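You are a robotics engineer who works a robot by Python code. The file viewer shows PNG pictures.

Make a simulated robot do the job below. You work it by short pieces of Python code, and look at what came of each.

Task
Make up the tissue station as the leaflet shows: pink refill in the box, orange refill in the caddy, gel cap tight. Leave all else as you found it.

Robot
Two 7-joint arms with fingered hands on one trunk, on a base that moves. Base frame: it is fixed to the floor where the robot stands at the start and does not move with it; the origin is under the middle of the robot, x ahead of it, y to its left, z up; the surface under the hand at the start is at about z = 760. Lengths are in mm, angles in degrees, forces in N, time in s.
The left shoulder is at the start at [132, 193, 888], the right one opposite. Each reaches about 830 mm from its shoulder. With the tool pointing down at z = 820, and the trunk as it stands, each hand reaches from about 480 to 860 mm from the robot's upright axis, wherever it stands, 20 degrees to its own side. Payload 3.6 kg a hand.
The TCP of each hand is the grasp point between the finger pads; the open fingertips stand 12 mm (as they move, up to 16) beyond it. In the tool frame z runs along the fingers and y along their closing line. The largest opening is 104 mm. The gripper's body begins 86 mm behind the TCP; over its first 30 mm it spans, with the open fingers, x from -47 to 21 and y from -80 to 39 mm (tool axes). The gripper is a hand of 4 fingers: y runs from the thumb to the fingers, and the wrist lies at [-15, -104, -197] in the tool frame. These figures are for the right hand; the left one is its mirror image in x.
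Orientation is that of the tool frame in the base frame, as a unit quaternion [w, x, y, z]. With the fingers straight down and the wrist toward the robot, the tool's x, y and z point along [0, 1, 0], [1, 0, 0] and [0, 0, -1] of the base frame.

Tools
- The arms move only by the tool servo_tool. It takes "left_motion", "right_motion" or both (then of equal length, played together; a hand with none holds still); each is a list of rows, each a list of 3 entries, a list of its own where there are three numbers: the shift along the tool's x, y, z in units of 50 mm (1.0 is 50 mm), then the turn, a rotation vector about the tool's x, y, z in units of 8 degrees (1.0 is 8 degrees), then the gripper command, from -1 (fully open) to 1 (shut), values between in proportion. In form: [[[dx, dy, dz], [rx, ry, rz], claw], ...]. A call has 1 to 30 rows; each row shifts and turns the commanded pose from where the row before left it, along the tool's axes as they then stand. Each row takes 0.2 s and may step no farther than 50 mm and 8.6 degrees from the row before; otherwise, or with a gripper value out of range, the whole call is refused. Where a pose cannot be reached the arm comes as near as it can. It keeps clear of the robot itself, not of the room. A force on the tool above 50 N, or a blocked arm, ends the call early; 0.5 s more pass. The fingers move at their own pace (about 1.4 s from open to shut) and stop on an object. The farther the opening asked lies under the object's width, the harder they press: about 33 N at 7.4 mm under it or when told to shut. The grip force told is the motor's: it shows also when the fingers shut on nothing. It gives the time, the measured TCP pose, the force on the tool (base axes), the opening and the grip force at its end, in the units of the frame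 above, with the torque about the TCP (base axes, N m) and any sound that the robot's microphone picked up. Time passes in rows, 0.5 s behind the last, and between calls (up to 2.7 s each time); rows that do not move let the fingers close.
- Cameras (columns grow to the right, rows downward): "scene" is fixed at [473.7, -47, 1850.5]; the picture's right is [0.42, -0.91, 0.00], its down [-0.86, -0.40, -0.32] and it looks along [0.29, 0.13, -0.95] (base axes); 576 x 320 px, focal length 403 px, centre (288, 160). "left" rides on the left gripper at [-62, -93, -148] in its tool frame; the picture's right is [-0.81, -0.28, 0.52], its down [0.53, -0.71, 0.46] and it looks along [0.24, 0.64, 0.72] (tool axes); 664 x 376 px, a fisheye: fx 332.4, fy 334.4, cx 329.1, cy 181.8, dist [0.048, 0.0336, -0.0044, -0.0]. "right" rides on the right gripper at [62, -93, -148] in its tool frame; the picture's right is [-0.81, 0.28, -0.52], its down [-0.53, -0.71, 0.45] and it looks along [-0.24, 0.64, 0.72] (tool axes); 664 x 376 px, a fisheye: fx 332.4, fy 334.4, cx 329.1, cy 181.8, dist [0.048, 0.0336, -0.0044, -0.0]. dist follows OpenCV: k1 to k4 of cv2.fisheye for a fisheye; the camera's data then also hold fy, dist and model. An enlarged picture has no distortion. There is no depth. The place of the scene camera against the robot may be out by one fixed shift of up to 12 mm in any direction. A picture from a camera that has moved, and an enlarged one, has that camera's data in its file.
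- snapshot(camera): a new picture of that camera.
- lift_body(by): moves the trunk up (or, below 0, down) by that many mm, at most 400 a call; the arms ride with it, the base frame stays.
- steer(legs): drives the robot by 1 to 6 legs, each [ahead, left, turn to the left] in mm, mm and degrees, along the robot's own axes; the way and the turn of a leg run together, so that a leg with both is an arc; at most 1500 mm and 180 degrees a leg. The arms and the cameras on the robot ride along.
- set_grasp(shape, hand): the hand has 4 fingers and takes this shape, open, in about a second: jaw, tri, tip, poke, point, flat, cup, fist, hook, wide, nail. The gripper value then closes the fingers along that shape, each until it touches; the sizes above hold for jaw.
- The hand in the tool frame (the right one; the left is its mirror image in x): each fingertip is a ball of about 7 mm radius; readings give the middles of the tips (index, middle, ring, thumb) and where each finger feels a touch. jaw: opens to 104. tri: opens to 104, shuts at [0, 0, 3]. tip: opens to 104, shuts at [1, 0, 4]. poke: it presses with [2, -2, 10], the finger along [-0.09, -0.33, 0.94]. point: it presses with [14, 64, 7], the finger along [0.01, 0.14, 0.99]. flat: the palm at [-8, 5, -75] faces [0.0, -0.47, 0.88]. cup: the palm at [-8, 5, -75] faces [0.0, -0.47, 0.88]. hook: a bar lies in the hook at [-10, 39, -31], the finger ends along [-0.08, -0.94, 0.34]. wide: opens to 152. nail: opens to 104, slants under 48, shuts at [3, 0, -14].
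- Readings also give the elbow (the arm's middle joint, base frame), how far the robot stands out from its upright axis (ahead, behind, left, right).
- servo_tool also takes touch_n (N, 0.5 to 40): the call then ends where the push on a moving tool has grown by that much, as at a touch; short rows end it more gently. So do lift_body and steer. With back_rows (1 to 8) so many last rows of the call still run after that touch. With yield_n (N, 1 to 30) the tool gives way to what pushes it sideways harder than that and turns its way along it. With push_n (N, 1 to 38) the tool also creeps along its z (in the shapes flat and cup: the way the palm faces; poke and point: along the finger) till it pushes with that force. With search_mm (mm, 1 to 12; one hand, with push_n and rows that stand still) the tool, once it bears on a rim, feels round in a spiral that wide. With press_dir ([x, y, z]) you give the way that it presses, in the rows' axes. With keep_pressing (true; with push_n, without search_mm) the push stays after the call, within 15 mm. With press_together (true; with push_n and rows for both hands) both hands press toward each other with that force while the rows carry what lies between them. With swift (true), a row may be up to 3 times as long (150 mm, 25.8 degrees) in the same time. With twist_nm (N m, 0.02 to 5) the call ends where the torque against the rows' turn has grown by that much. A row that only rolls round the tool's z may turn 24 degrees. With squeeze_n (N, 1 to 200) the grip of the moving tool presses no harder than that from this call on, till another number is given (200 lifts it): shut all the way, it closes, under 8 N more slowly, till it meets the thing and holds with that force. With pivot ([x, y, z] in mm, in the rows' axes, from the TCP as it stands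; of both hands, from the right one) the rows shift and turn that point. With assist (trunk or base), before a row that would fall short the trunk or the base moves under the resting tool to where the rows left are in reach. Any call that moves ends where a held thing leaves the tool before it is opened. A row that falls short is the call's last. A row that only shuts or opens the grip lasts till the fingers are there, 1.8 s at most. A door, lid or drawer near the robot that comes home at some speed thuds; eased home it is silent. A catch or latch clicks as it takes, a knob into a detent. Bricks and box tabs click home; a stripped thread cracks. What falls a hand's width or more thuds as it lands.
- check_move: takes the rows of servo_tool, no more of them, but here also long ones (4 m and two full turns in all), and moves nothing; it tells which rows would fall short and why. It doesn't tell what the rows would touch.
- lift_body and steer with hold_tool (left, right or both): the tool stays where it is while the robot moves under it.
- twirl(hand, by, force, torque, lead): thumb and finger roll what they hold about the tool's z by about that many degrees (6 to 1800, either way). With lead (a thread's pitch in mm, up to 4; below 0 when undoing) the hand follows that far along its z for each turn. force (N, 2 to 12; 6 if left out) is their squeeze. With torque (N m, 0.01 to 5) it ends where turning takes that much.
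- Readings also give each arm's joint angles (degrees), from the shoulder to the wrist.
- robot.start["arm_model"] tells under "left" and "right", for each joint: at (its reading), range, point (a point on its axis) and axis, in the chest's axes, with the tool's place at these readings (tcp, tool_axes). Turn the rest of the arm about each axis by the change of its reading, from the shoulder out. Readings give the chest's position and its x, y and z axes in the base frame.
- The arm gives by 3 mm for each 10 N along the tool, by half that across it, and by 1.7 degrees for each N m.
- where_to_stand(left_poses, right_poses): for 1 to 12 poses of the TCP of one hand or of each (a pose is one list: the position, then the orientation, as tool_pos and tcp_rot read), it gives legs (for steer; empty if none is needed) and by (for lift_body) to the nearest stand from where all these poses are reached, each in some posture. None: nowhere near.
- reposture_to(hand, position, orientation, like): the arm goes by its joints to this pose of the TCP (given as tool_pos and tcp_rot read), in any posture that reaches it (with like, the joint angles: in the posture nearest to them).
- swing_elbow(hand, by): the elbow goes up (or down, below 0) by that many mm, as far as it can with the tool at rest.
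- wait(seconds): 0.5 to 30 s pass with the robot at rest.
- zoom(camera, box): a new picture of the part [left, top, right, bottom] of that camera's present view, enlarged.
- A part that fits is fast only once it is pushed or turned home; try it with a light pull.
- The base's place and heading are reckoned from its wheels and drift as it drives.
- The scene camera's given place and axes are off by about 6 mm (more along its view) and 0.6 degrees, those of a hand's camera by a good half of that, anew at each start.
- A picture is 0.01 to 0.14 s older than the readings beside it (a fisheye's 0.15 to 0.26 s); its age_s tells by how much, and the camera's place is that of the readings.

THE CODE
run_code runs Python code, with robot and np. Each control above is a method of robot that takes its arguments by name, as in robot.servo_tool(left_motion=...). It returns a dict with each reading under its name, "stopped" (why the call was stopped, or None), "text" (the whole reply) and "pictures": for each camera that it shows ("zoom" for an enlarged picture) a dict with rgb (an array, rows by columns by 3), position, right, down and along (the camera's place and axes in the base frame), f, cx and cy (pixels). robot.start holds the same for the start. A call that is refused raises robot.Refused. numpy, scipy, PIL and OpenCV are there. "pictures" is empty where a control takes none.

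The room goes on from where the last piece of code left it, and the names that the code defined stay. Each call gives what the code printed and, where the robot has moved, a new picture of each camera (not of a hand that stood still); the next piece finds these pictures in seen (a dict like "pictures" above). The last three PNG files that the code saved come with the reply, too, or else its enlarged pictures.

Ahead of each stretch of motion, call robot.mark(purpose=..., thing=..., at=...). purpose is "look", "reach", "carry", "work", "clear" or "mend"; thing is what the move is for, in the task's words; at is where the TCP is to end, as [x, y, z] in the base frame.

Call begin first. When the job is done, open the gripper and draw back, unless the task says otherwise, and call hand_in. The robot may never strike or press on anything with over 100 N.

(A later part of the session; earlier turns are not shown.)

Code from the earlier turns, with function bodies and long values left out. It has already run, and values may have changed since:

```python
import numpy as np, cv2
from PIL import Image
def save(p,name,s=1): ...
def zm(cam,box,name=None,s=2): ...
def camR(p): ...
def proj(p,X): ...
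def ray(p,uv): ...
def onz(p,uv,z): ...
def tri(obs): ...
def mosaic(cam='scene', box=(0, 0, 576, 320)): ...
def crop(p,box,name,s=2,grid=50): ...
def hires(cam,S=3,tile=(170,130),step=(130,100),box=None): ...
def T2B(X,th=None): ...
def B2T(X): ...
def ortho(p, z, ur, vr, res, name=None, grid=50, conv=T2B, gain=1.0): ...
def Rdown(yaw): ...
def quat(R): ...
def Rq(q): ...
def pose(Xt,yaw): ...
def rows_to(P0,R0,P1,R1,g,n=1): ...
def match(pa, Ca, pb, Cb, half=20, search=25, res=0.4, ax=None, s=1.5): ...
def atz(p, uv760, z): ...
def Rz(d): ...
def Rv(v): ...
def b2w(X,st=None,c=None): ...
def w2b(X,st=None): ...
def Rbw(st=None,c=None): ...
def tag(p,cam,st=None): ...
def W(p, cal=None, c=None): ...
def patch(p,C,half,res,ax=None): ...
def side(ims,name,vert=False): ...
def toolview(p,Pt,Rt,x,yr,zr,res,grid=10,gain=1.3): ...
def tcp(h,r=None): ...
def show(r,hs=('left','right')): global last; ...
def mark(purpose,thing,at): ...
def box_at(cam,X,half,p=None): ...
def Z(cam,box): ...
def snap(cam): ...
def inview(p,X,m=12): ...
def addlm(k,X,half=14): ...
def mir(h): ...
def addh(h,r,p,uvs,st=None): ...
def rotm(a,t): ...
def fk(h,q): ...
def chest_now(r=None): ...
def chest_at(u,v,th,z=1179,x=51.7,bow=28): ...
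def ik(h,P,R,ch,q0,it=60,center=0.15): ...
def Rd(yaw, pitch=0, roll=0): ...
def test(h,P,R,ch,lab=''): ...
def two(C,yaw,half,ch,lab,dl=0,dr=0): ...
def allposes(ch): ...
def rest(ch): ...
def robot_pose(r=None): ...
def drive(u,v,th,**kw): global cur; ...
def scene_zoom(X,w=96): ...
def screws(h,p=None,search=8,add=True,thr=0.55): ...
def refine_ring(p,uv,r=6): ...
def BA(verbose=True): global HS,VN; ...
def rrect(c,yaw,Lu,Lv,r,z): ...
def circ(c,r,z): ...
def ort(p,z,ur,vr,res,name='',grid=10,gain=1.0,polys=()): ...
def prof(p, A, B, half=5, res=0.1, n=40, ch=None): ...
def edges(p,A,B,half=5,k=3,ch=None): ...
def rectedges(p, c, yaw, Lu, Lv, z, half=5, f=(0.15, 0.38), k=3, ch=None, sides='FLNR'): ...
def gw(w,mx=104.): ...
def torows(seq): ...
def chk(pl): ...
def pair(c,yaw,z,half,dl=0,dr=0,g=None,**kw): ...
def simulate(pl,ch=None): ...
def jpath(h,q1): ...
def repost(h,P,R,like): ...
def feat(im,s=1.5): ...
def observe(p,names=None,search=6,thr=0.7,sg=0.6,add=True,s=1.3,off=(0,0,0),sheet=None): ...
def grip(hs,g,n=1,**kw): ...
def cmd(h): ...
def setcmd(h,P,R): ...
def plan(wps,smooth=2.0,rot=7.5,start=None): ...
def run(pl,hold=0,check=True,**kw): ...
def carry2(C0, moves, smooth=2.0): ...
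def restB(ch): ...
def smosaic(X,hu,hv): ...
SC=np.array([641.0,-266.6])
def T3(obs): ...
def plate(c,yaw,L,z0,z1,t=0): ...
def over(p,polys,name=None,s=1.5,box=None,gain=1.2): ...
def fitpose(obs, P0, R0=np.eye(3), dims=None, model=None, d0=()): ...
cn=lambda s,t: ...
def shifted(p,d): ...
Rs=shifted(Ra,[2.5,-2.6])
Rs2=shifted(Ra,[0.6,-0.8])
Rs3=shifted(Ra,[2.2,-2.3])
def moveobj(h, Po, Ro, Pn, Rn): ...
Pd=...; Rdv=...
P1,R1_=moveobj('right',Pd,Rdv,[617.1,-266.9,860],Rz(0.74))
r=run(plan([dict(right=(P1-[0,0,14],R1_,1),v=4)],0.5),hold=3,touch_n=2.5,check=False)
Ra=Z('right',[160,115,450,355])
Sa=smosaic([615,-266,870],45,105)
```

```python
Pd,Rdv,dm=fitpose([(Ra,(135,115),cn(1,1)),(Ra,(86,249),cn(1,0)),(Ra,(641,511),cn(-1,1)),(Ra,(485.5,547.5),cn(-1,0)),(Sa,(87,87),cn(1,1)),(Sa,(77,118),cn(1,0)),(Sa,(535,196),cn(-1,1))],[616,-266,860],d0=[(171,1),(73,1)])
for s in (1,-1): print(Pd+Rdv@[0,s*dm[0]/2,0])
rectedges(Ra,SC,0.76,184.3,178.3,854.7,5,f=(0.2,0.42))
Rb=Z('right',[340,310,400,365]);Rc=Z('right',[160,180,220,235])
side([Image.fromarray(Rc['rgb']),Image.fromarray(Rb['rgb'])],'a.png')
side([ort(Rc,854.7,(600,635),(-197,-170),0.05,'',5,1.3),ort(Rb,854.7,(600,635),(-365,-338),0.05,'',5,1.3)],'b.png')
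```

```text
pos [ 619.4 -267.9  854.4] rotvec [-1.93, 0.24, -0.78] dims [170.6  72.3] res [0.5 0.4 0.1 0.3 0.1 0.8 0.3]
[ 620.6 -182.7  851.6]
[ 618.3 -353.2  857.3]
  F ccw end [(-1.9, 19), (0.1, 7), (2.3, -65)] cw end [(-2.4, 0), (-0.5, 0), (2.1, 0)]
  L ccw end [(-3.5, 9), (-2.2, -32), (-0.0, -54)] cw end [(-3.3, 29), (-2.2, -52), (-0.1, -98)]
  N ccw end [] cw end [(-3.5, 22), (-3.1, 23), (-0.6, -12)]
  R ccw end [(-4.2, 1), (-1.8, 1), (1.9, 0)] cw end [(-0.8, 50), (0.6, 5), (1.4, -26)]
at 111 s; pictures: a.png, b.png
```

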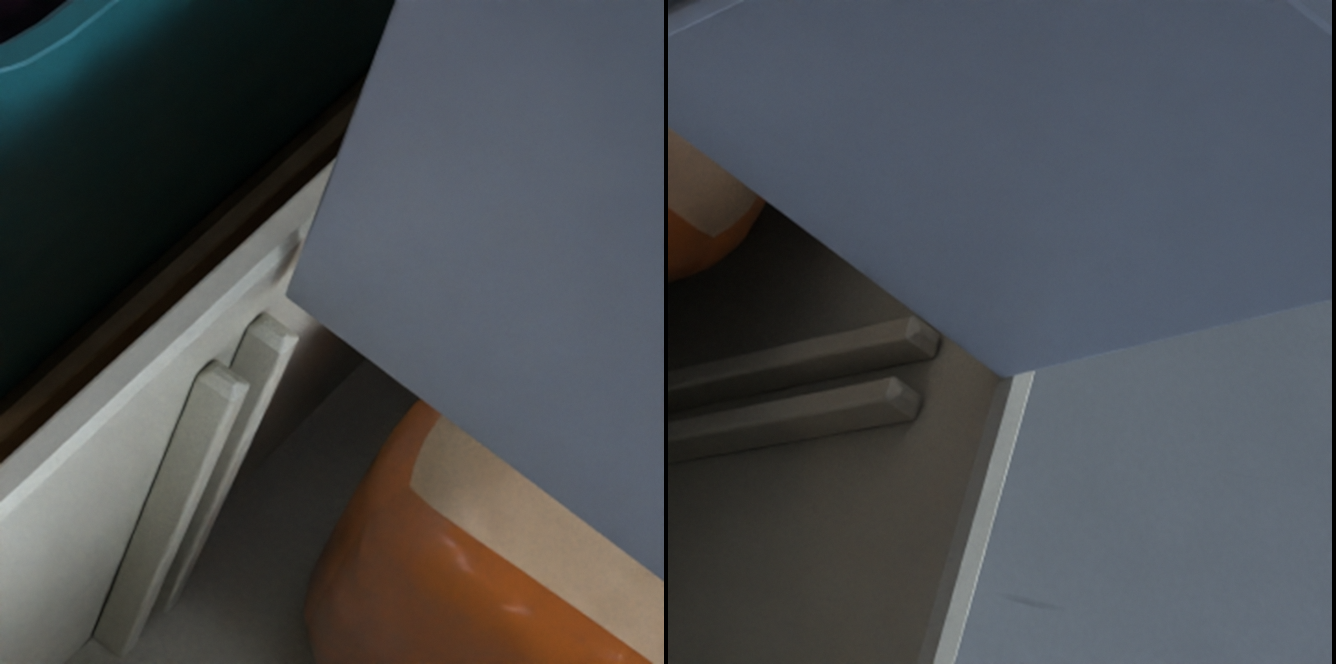

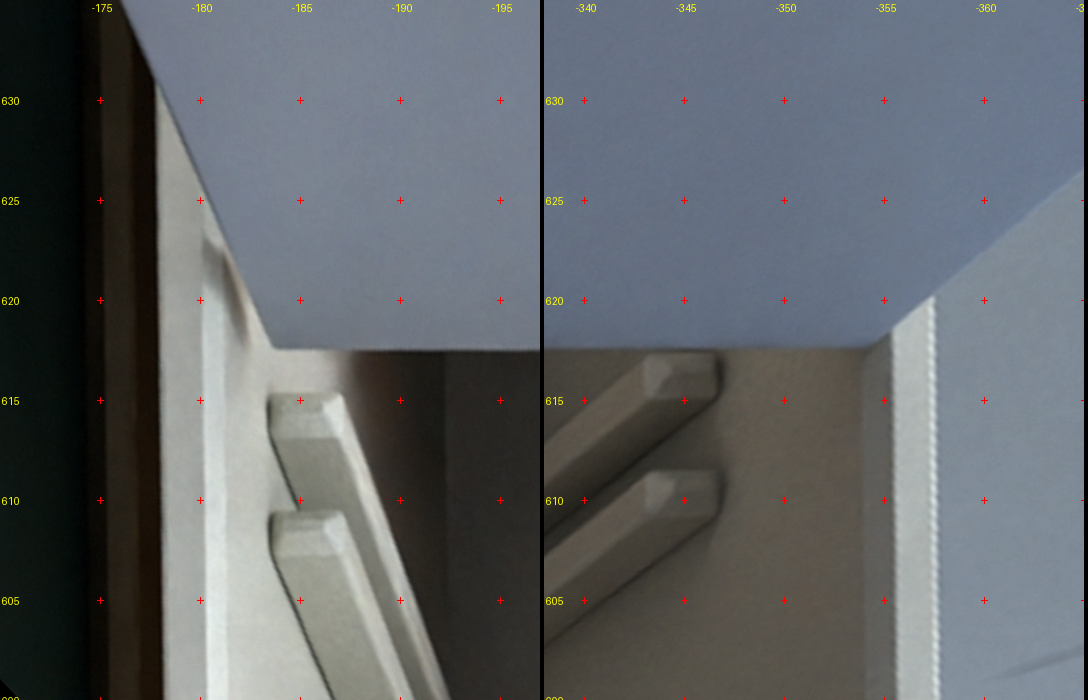

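```python
P1,R1_=moveobj('right',Pd,Rdv,[617.7,-266.6,856],Rz(0.55))
r=run(plan([dict(right=(P1,R1_,1),rot=1.5,v=2)],0.5),check=False)
r=run(plan([dict(right=(P1-[0,0,11],R1_,1),v=3)],0.5),hold=3,touch_n=2.5,check=False)
def look_div():
    global Ra,Rb,Rc,Sa
    Ra=Z('right',[160,115,450,355]);Rb=Z('right',[335,305,395,360]);Rc=Z('right',[160,180,220,235])
    side([Image.fromarray(Rc['rgb']),Image.fromarray(Rb['rgb'])],'a.png')
    side([ort(Rc,841.5,(600,635),(-197,-170),0.05,'',5,1.3),ort(Rb,841.5,(600,635),(-365,-338),0.05,'',5,1.3)],'b.png')
look_div()
```

```text
r P[ 616.7 -266.7  917.1] yaw 10.1 tilt 3.3 F[1.3 2.  1. ] M[-0.02, -0.02, 0.03] w 0.0 g 11.7 elb[ 484.2 -579.8 1010.9] q[  79   33  -66  135   28 -100   70]
t 111.9 right_touch: [[5.9, 1.8, 3.5], [-10.3, 0.0, 2.7], [-25.6, -3.6, -0.7], [-0.2, -1.6, 2.7]] | right joints allow a turn about the tool's z of: [20.0, -250.0]
  off r [-0.4  0.7 -1.7] [-0.26, 0.1, -0.12]
STOPPED stopped in row 4 (right hand): the force on the tool changed by as much as was asked; the commanded pose now lies on the row's line, as far along as the tool got
r P[ 615.2 -266.7  917.3] yaw 10.0 tilt 3.3 F[0.5 3.6 1.7] M[-0.02, -0.01, 0.01] w 0.0 g 12.3 elb[ 486.  -579.5 1010.4] q[  79   32  -66  135   27 -100   70]
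t 113.1 right_touch: [[6.0, 2.1, 3.9], [-10.2, 0.0, 2.8], [-26.1, -3.1, -0.2], [-0.2, -2.2, 2.8]] | right joints allow a turn about the tool's z of: [20.0, -250.0] | stopped in row 4 (right hand): the force on the tool changed by as much as was asked; the commanded pose now lies on the row's line, as far along as the tool got
  off r [-1.8  0.7  9.5] [-0.25, 0.1, -0.22]
at 113 s; pictures: scene, right, a.png, b.png
```

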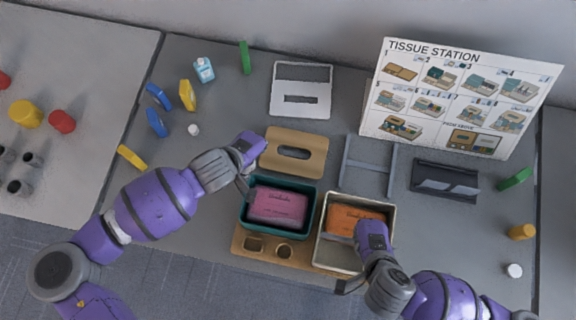

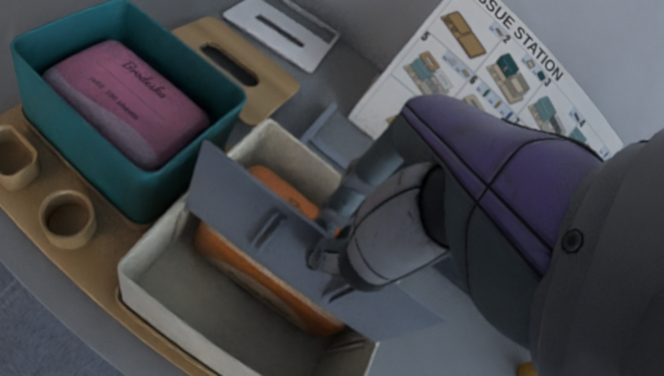

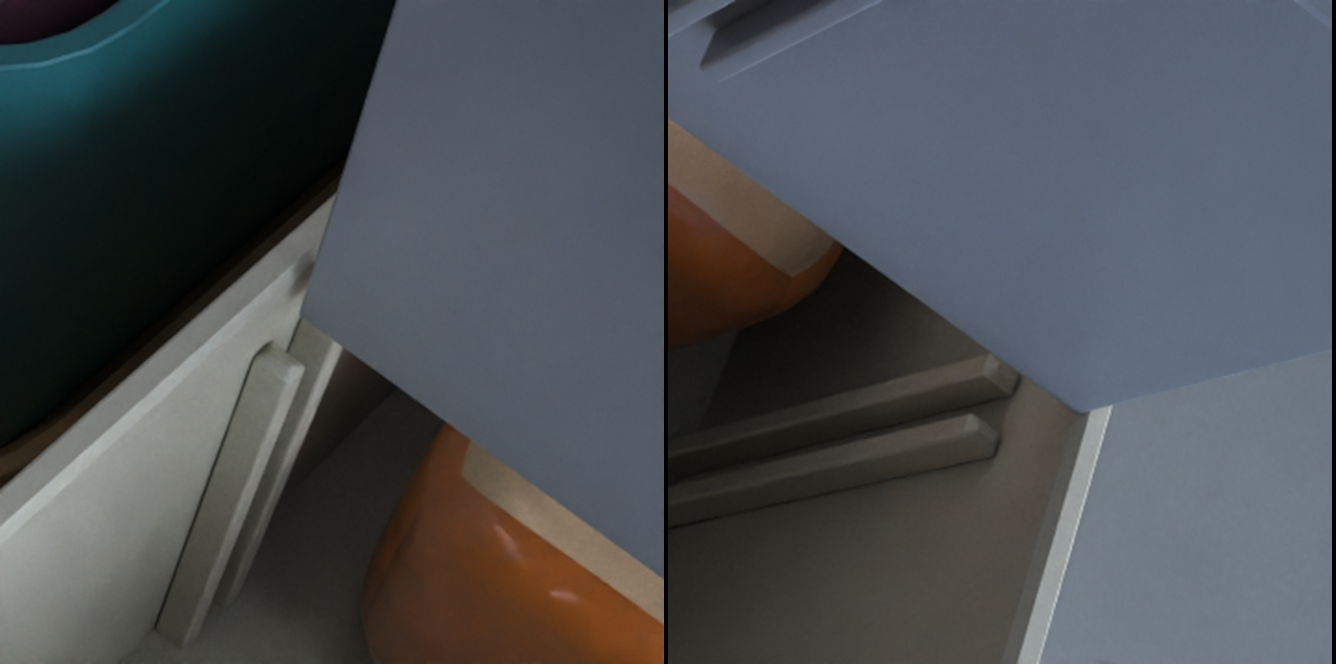

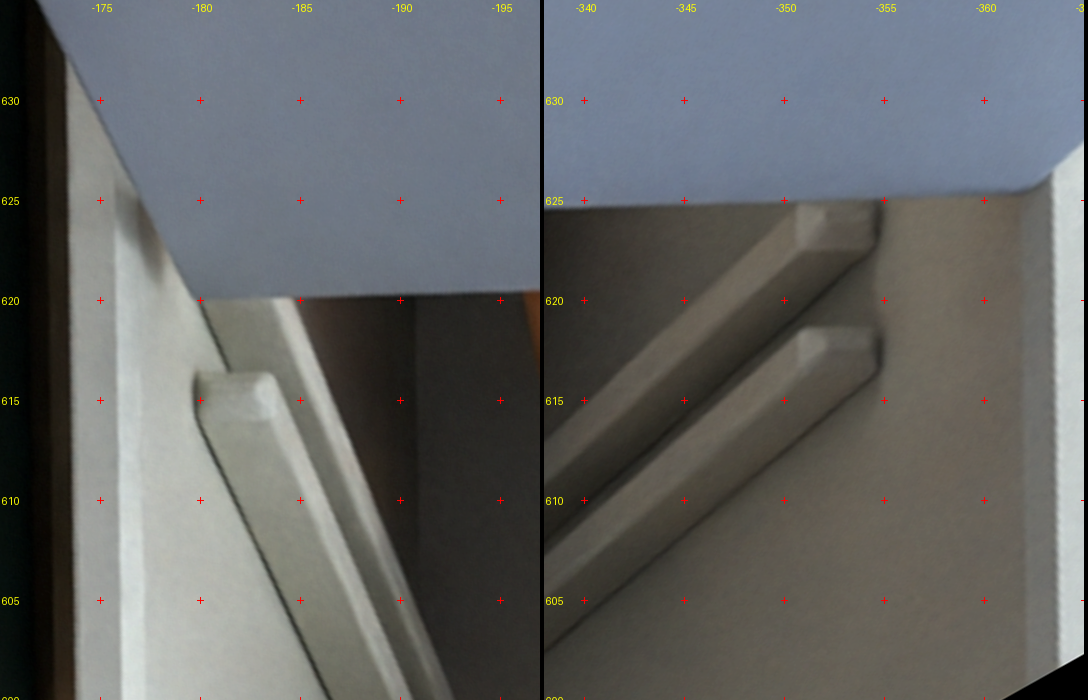

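```python
P,R=cmd('right');print(P)
r=run(plan([dict(right=(P+[1.2,1.8,0.5],Rz(-0.4)@R,1),v=1.5),dict(right=(P+[1.2,1.8,-10],None,1),v=3)],0.5),hold=3,touch_n=4,check=False)
look_div()
```

```text
[ 615.2 -266.7  917.3]
STOPPED stopped in row 7 (right hand): the force on the tool changed by as much as was asked; the commanded pose now lies on the row's line, as far along as the tool got
r P[ 616.8 -264.2  910.8] yaw 10.1 tilt 3.3 F[-0.2  1.4  1.7] M[-0.04, -0.0, 0.02] w 0.0 g 12.3 elb[ 486.7 -576.8 1001.1] q[ 78  32 -66 134  26 -99  70]
t 114.9 right_touch: [[6.9, 2.1, 4.0], [-9.9, 0.5, 2.8], [-26.3, -2.8, 0.1], [0.2, -1.7, 2.6]] | right joints allow a turn about the tool's z of: [20.0, -250.0] | stopped in row 7 (right hand): the force on the tool changed by as much as was asked; the commanded pose now lies on the row's line, as far along as the tool got
  off r [0.3 0.7 3.5] [-0.0, -0.0, 0.49]
at 115 s; pictures: scene, right, a.png, b.png
```

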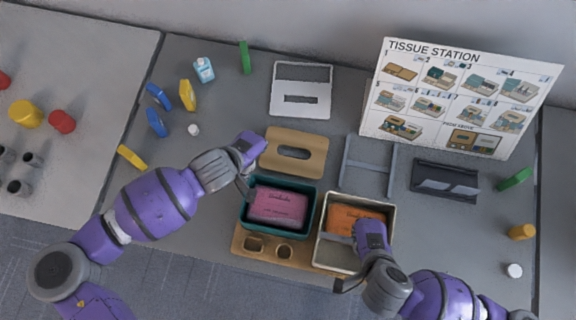

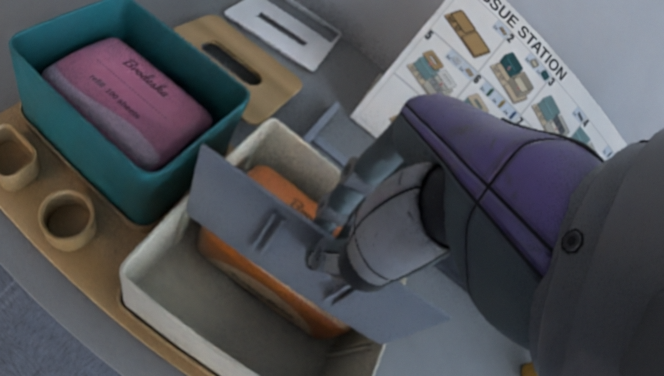

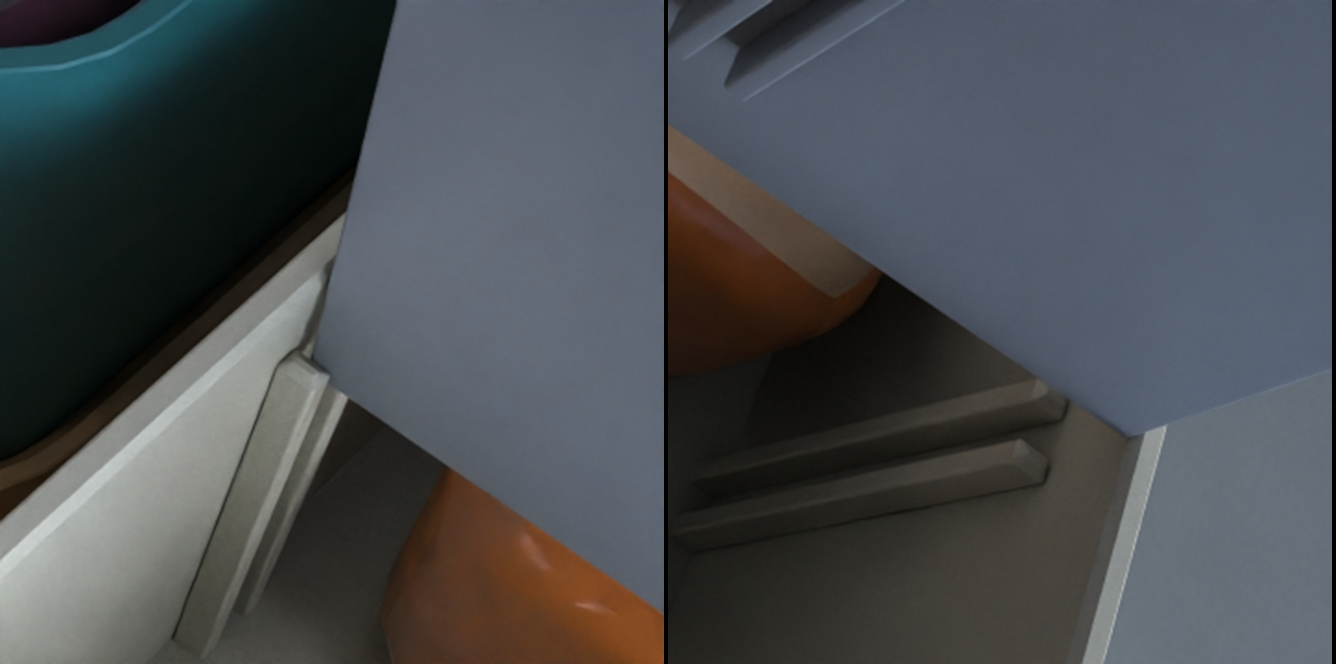

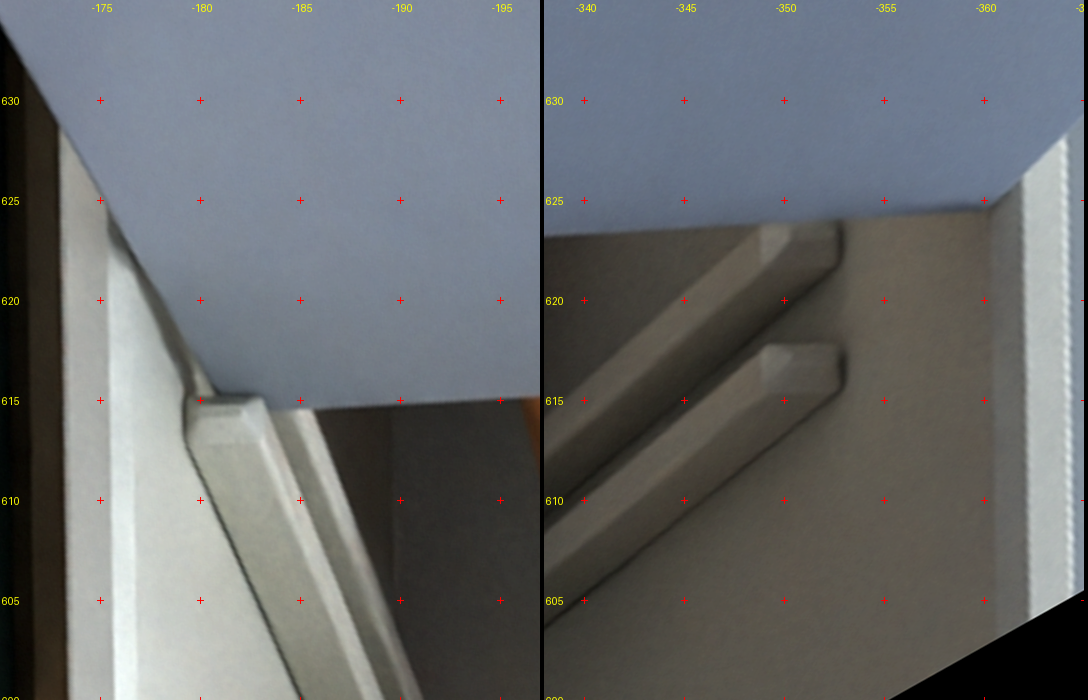

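```python
Sa=smosaic([615,-266,870],45,105)
crop(Ra,(0,80,664,600),'a.png',2,20);crop(Sa,(0,40,Sa['rgb'].shape[1],260),'b.png',2.5,20)
```

```text
at 115 s; pictures: a.png, b.png
```

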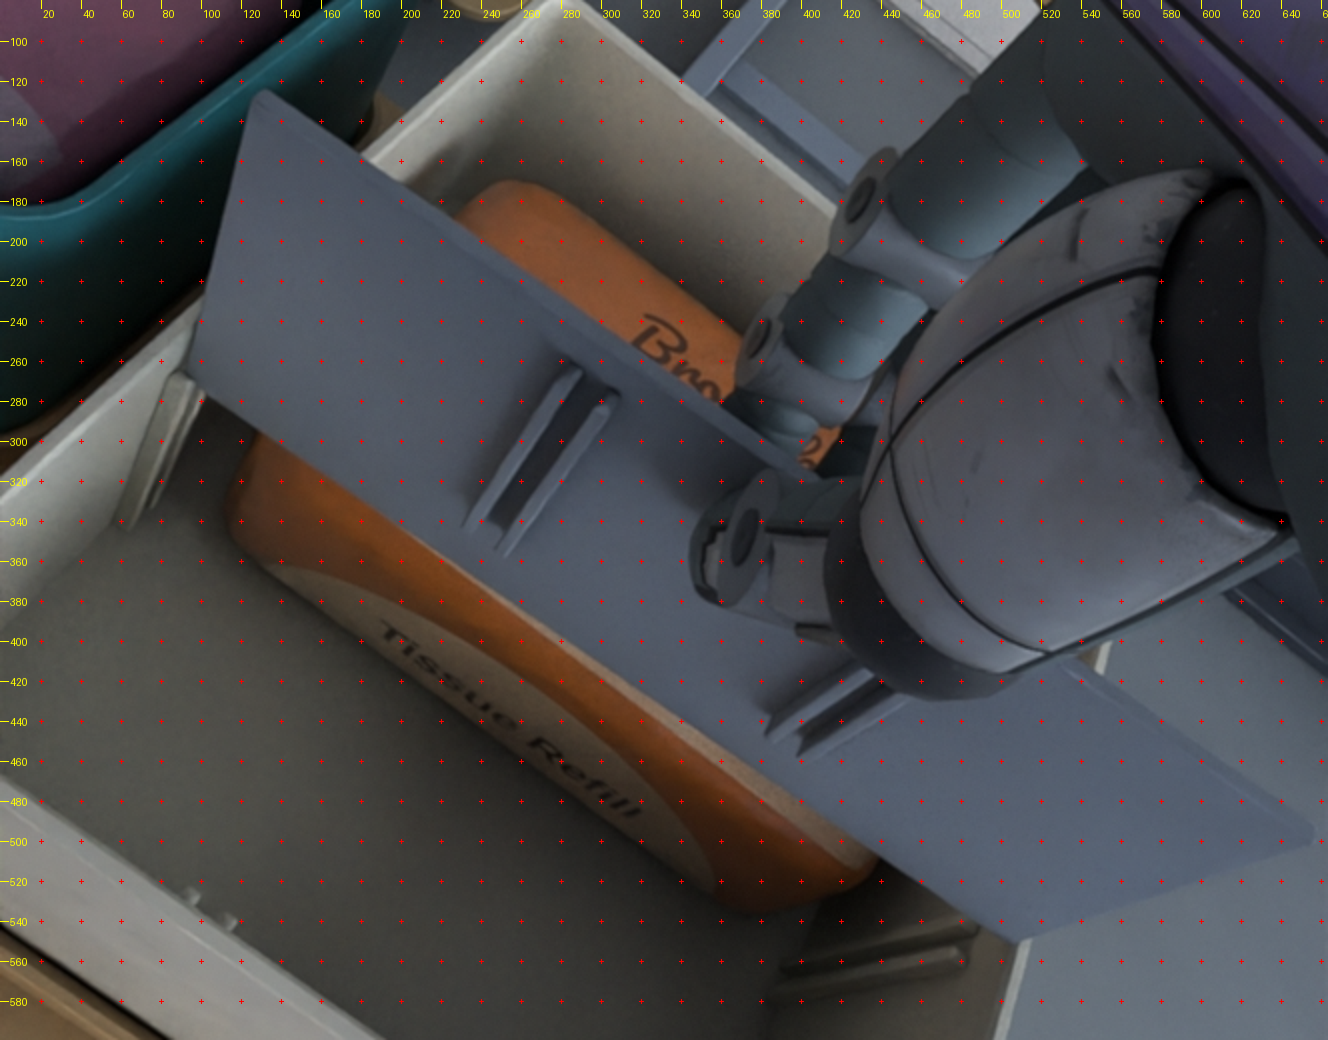

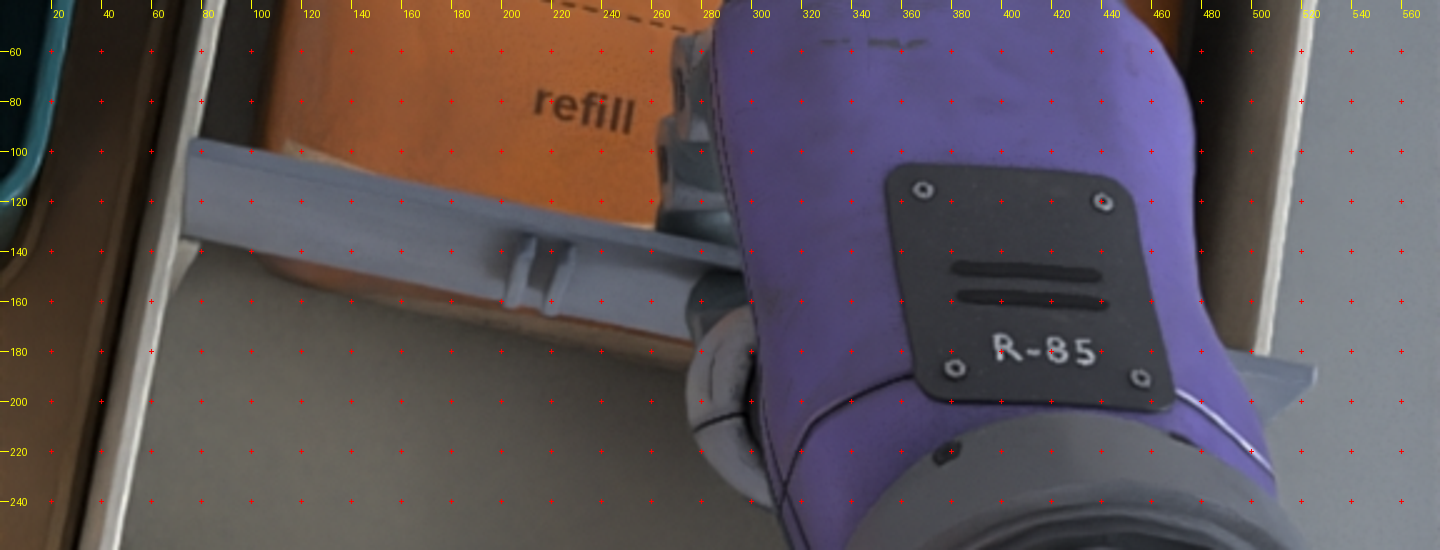

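```python
Pd,Rdv,dm=fitpose([(Ra,(125,129.5),cn(1,1)),(Ra,(92,270),cn(1,0)),(Ra,(657,500),cn(-1,1)),(Ra,(508.5,551),cn(-1,0)),(Sa,(74.5,101),cn(1,1)),(Sa,(72.5,134),cn(1,0)),(Sa,(526,193),cn(-1,1))],[616,-266,860],d0=[(171,1),(73,1)])
for s in (1,-1): print(Pd+Rdv@[0,s*dm[0]/2,0])
```

```text
pos [ 617.1 -266.9  849.4] rotvec [-4.22, 0.53, 1.4] dims [170.9  72.3] res [0.6 0.3 0.9 0.4 0.7 0.1 1. ]
[ 615.  -181.8  843.2]
[ 619.2 -352.1  855.7]
at 115 s; pictures: none, as the robot has not moved
```

```python
def rot_about(P,R,C,rv): D=Rv(rv);return np.asarray(C,float)+D@(P-np.asarray(C,float)),D@R
P,R=cmd('right');BRc=[619.2,-352.1,855.]
P1,R1_=rot_about(P,R,BRc,[2.8,0,0]);P1=P1+[0.3,0,2.0]
mark('mend','long divider',P1)
r=run(plan([dict(right=(P1,R1_,1),rot=1.2,v=2),dict(right=(P1+[0,1.5,0],R1_,1),v=1)],0.5),hold=3,check=False)
def look_div(z=854.7):
    global Ra,Rb,Rc,Sa
    Rb=Z('right',[340,308,400,363]);Rc=Z('right',[160,180,220,235])
    side([Image.fromarray(Rc['rgb']),Image.fromarray(Rb['rgb'])],'a.png')
    side([ort(Rc,z,(600,630),(-195,-170),0.06,'',5,1.3),ort(Rb,z,(600,630),(-365,-340),0.06,'',5,1.3)],'b.png')
look_div()
```

```text
r P[ 618.2 -265.8  916.4] yaw 9.9 tilt 5.8 F[ 0.4 -0.8 -1.2] M[-0.01, -0.02, -0.03] w 0.0 g 11.4 elb[ 480.4 -588.1 1004. ] q[ 77  34 -64 135  27 -97  70]
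t 116.7 left_mean force: [0.13, 0.37, 0.0] | right_mean force: [-0.06, -0.71, -0.12] | right_touch: [[7.6, 1.8, 4.0], [-10.2, 0.2, 2.8], [-26.3, -1.4, 0.2], [-0.1, -1.4, 2.7]] | right joints allow a turn about the tool's z of: [20.0, -250.0]
  off r [ 1.1 -0.3 -0.6] [-0.05, -0.35, -0.12]
at 117 s; pictures: scene, right, a.png, b.png
```

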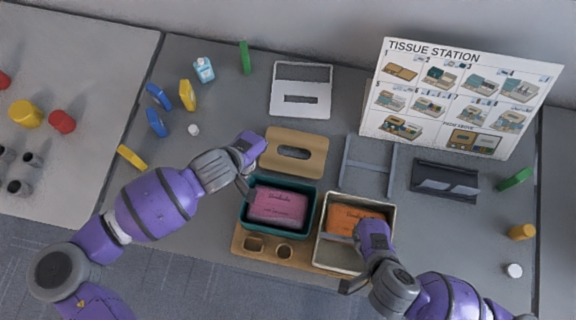

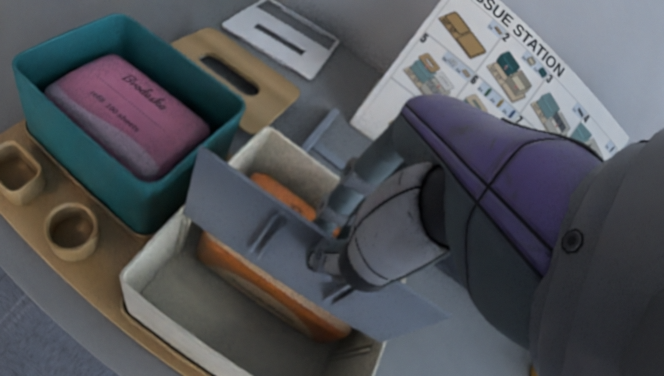

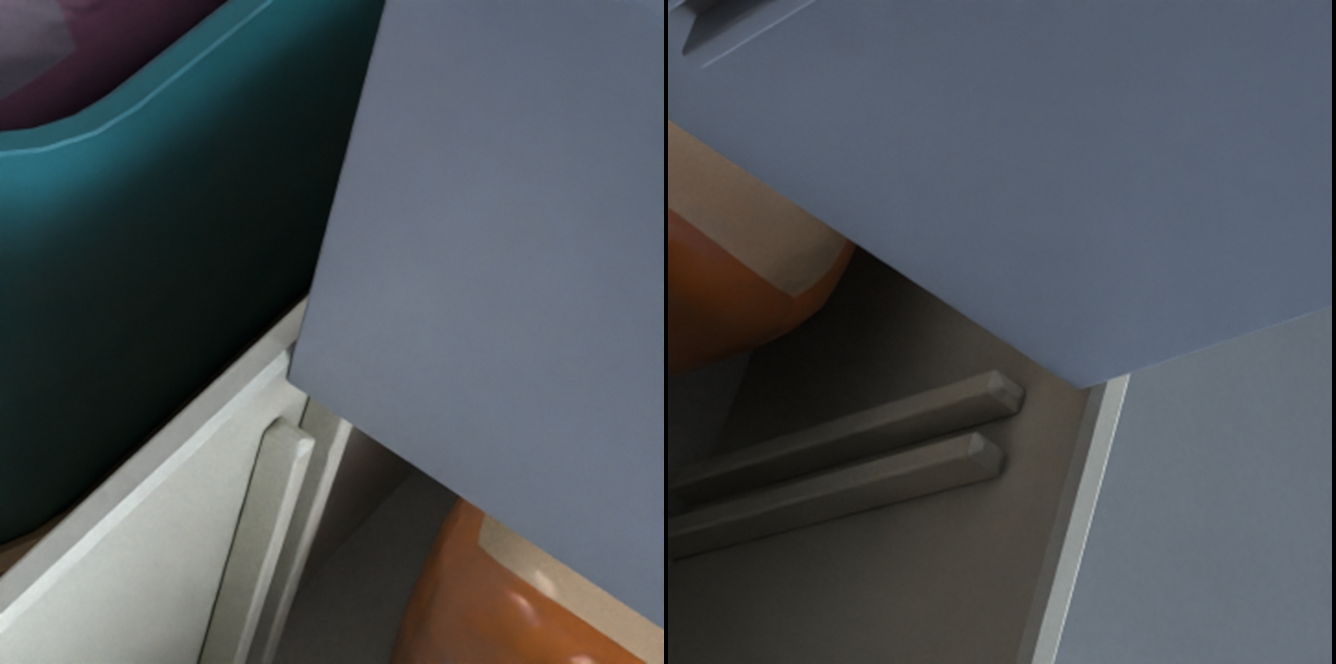

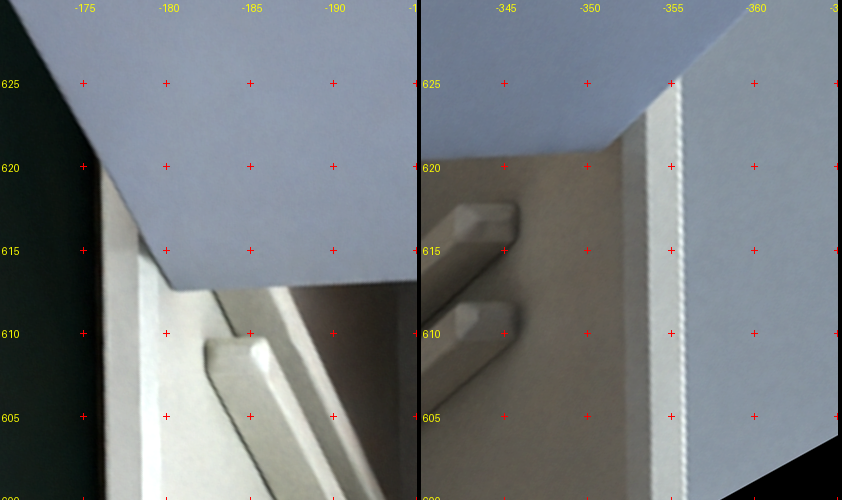

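```python
P,R=cmd('right')
P1,R1_=rot_about(P,R,[616,-181,851],[1.8,0,0]);P1,R1_=rot_about(P1,R1_,[618.6,-266,851],[0,0,-1.1]);P1=P1+[0.2,0,-3]
mark('carry','long divider',P1-[0,0,76])
r=run(plan([dict(right=(P1,R1_,1),rot=0.8,v=2),dict(right=(P1+[0,-0.4,-12],R1_,1),v=2.5)],0.5),hold=3,touch_n=3.5,check=False)
look_div(841.5)
```

```text
STOPPED stopped in row 8 (right hand): the force on the tool changed by as much as was asked; the commanded pose now lies on the row's line, as far along as the tool got
r P[ 618.9 -267.1  905.8] yaw 9.0 tilt 7.4 F[0.3 1.5 1.4] M[-0.03, -0.01, -0.02] w 0.0 g 12.2 elb[ 465.5 -593.1  998.3] q[ 75  35 -64 135  25 -94  71]
t 118.8 right_touch: [[6.3, 2.6, 3.2], [-10.2, 0.4, 2.2], [-27.0, -3.1, 0.2], [0.0, -1.8, 3.2]] | right joints allow a turn about the tool's z of: [80.0, -250.0] | stopped in row 8 (right hand): the force on the tool changed by as much as was asked; the commanded pose now lies on the row's line, as far along as the tool got
  off r [1.7 0.7 6.5] [-0.04, -0.16, 0.22]
at 119 s; pictures: scene, right, a.png, b.png
```

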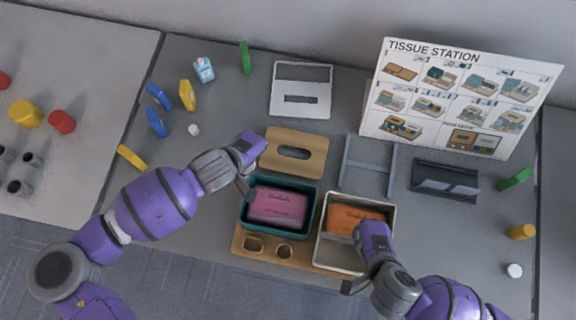

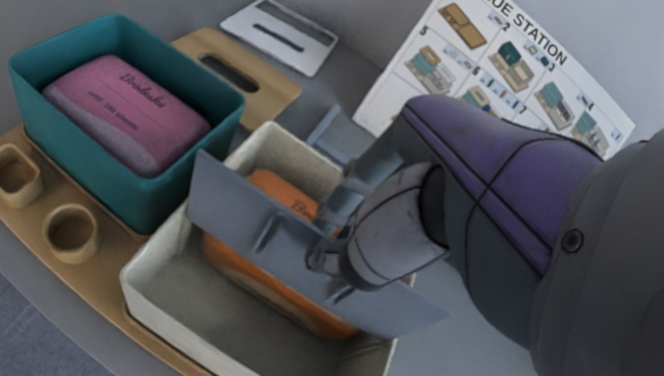

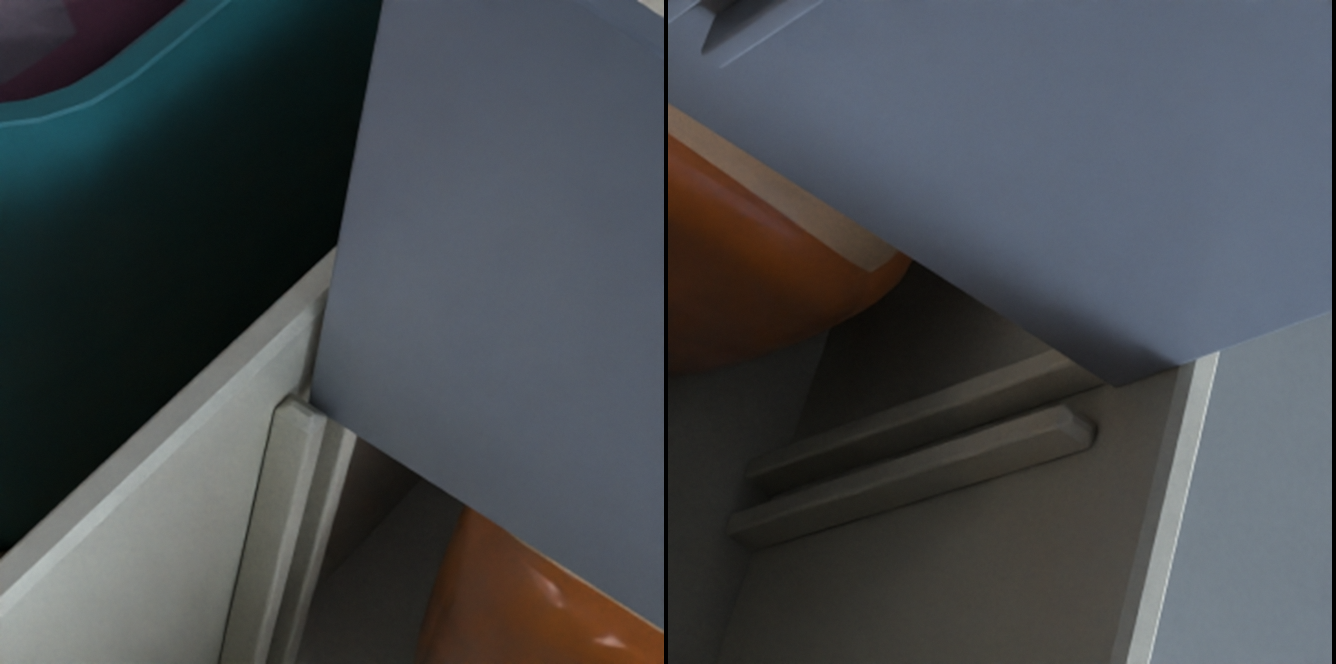

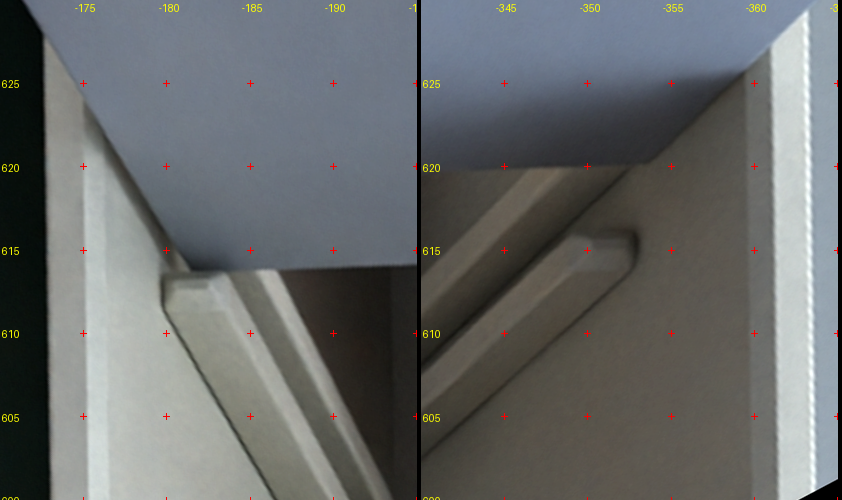

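```python
P,R=cmd('right')
P1,R1_=rot_about(P,R,[615.5,-181,841],[0.5,0,-1.15]);P1=P1+[0,0.3,1.8]
r=run(plan([dict(right=(P1,R1_,1),rot=0.6,v=1.5),dict(right=(P1+[0,0,-12],R1_,1),v=2.5)],0.5),hold=3,touch_n=3.5,check=False)
look_div(841.5)
```

```text
STOPPED stopped in row 6 (right hand): the force on the tool changed by as much as was asked; the commanded pose now lies on the row's line, as far along as the tool got
r P[ 615.9 -266.5  906.1] yaw 7.8 tilt 8.0 F[0.9 1.5 1.7] M[-0.02, 0.0, 0.02] w 0.0 g 12.4 elb[ 468.2 -590.3  997.9] q[ 74  35 -64 136  24 -95  72]
t 120.5 right_touch: [[7.4, 2.3, 4.0], [-10.4, 0.0, 3.2], [-27.0, -2.1, 0.1], [0.0, -2.9, 2.9]] | right joints allow a turn about the tool's z of: [80.0, -250.0] | stopped in row 6 (right hand): the force on the tool changed by as much as was asked; the commanded pose now lies on the row's line, as far along as the tool got
  off r [-1.3  0.9 11.3] [0.01, -0.1, 0.01]
at 120 s; pictures: scene, a.png, b.png
```

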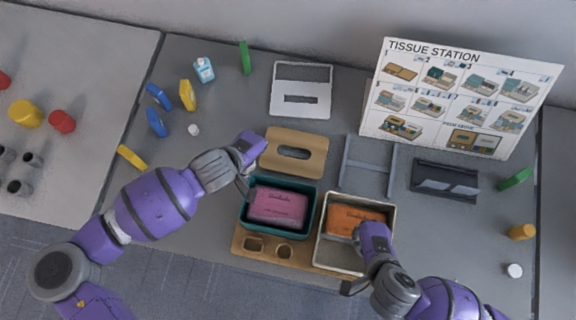

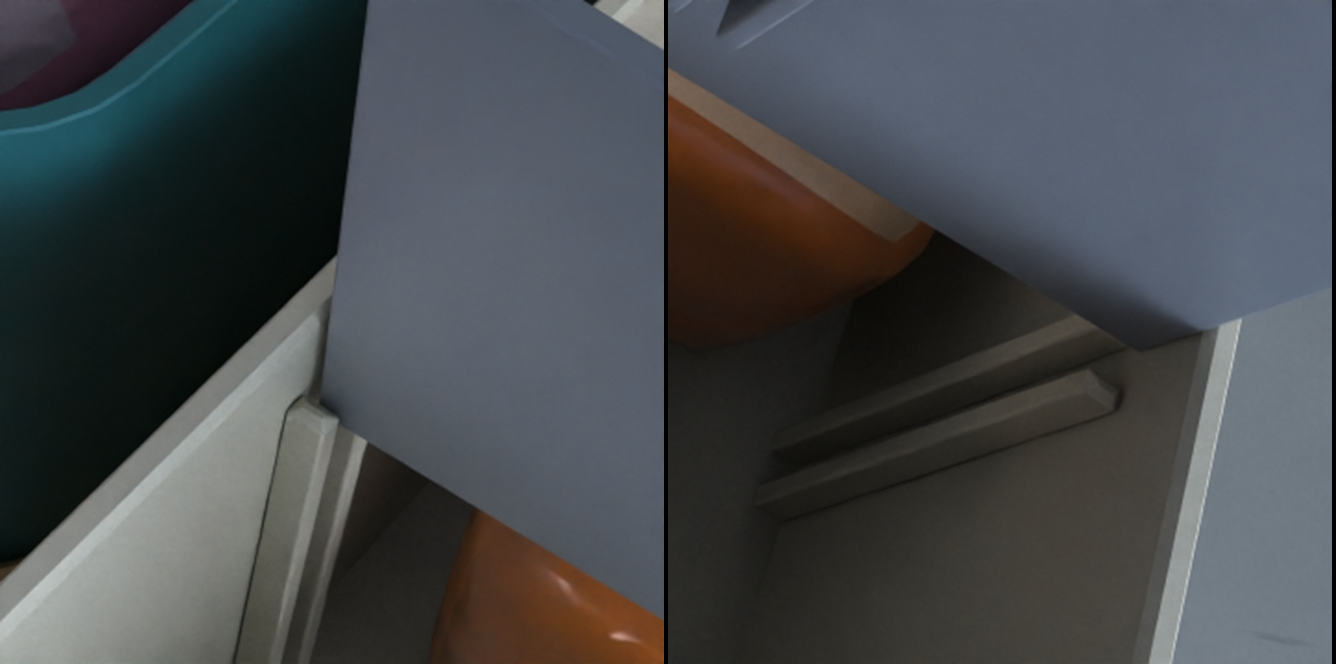

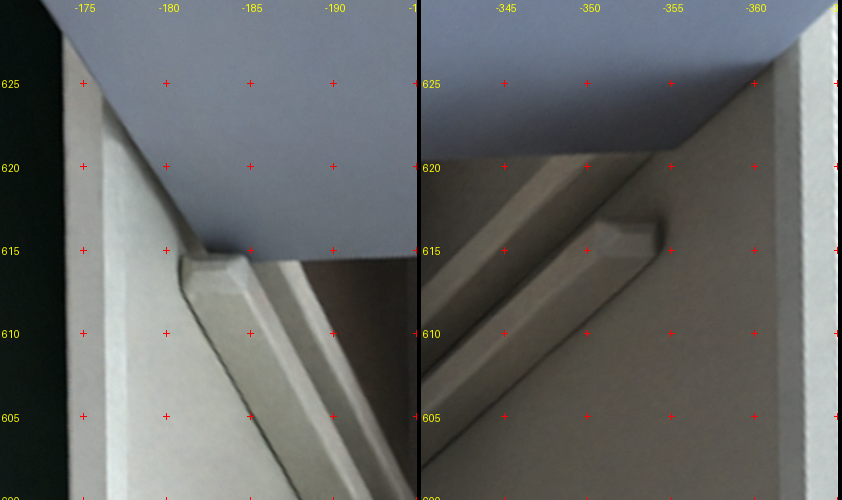

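```python
P,R=cmd('right')
r=run(plan([dict(right=(P+[0,0.8,3.5],R,1),v=1.8)],0.5),hold=3,check=False)
look_div(841.5)
```

```text
r P[ 616.4 -267.8  907. ] yaw 7.8 tilt 7.9 F[-0.  -2.   0.7] M[-0.04, -0.02, -0.02] w 0.0 g 12.0 elb[ 465.1 -593.   998.3] q[ 74  35 -64 136  25 -95  72]
t 121.8 left_mean force: [-0.01, 0.02, 0.04] | right_mean force: [-0.14, -0.26, -0.37] | right_touch: [[7.2, 2.1, 3.8], [-9.3, -0.7, 3.1], [-26.8, -2.2, -0.5], [-0.9, -1.6, 3.0]] | right joints allow a turn about the tool's z of: [80.0, -250.0]
  off r [ 0.6 -2.  -2.6] [-0.0, 0.01, -0.09]
at 122 s; pictures: scene, a.png, b.png
```

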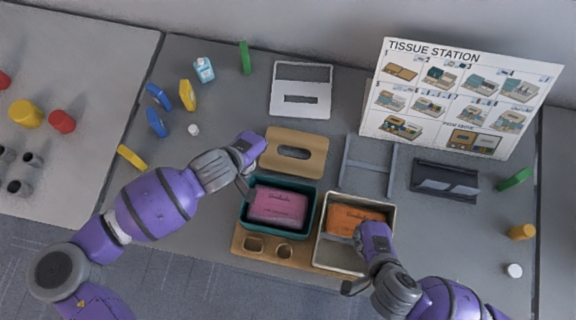

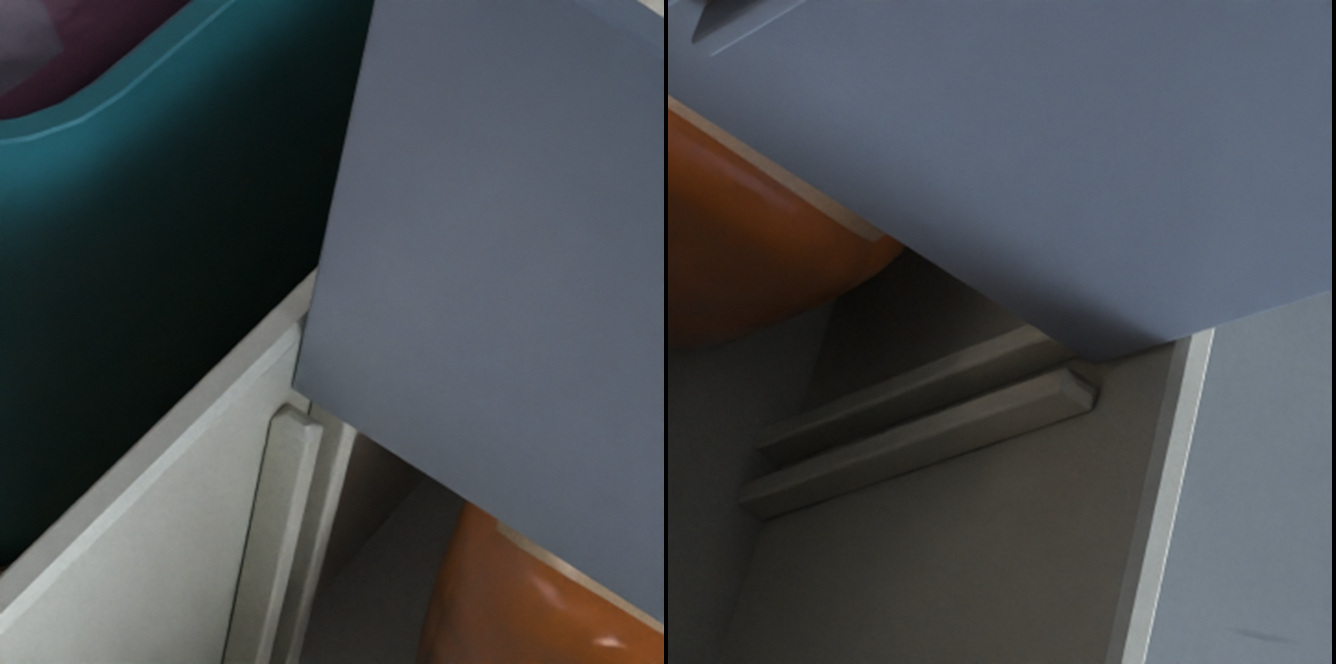

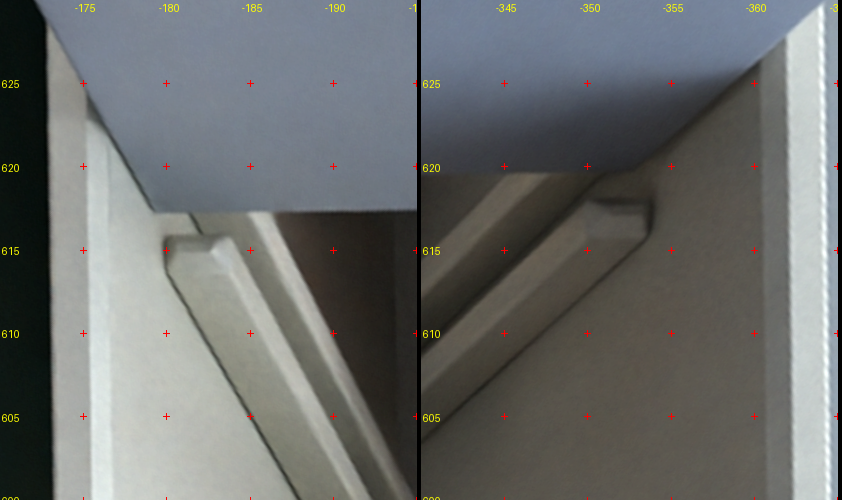

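```python
P,R=cmd('right')
r=run(plan([dict(right=(P+[-0.3,0.3,-22],R,1),v=2.5)],0.5),hold=3,touch_n=4.5,check=False)
look_div(841.5)
```

```text
r P[ 615.8 -267.5  885.7] yaw 7.8 tilt 7.9 F[-0.5 -0.7  0.4] M[0.0, 0.0, -0.01] w 0.0 g 11.8 elb[ 455.9 -594.5  988.2] q[ 72  36 -66 134  21 -92  72]
t 124.6 left_mean force: [0.12, 0.07, -0.39] | right_mean force: [0.24, -0.03, 0.0] | right_touch: [[7.4, 2.3, 4.1], [-9.4, -0.5, 2.9], [-27.3, -1.9, -0.2], [0.5, -2.1, 2.9]] | right joints allow a turn about the tool's z of: [30.0, -250.0]
  off r [ 0.2 -2.1 -1.9] [-0.0, 0.01, -0.09]
at 125 s; pictures: scene, right, a.png, b.png
```

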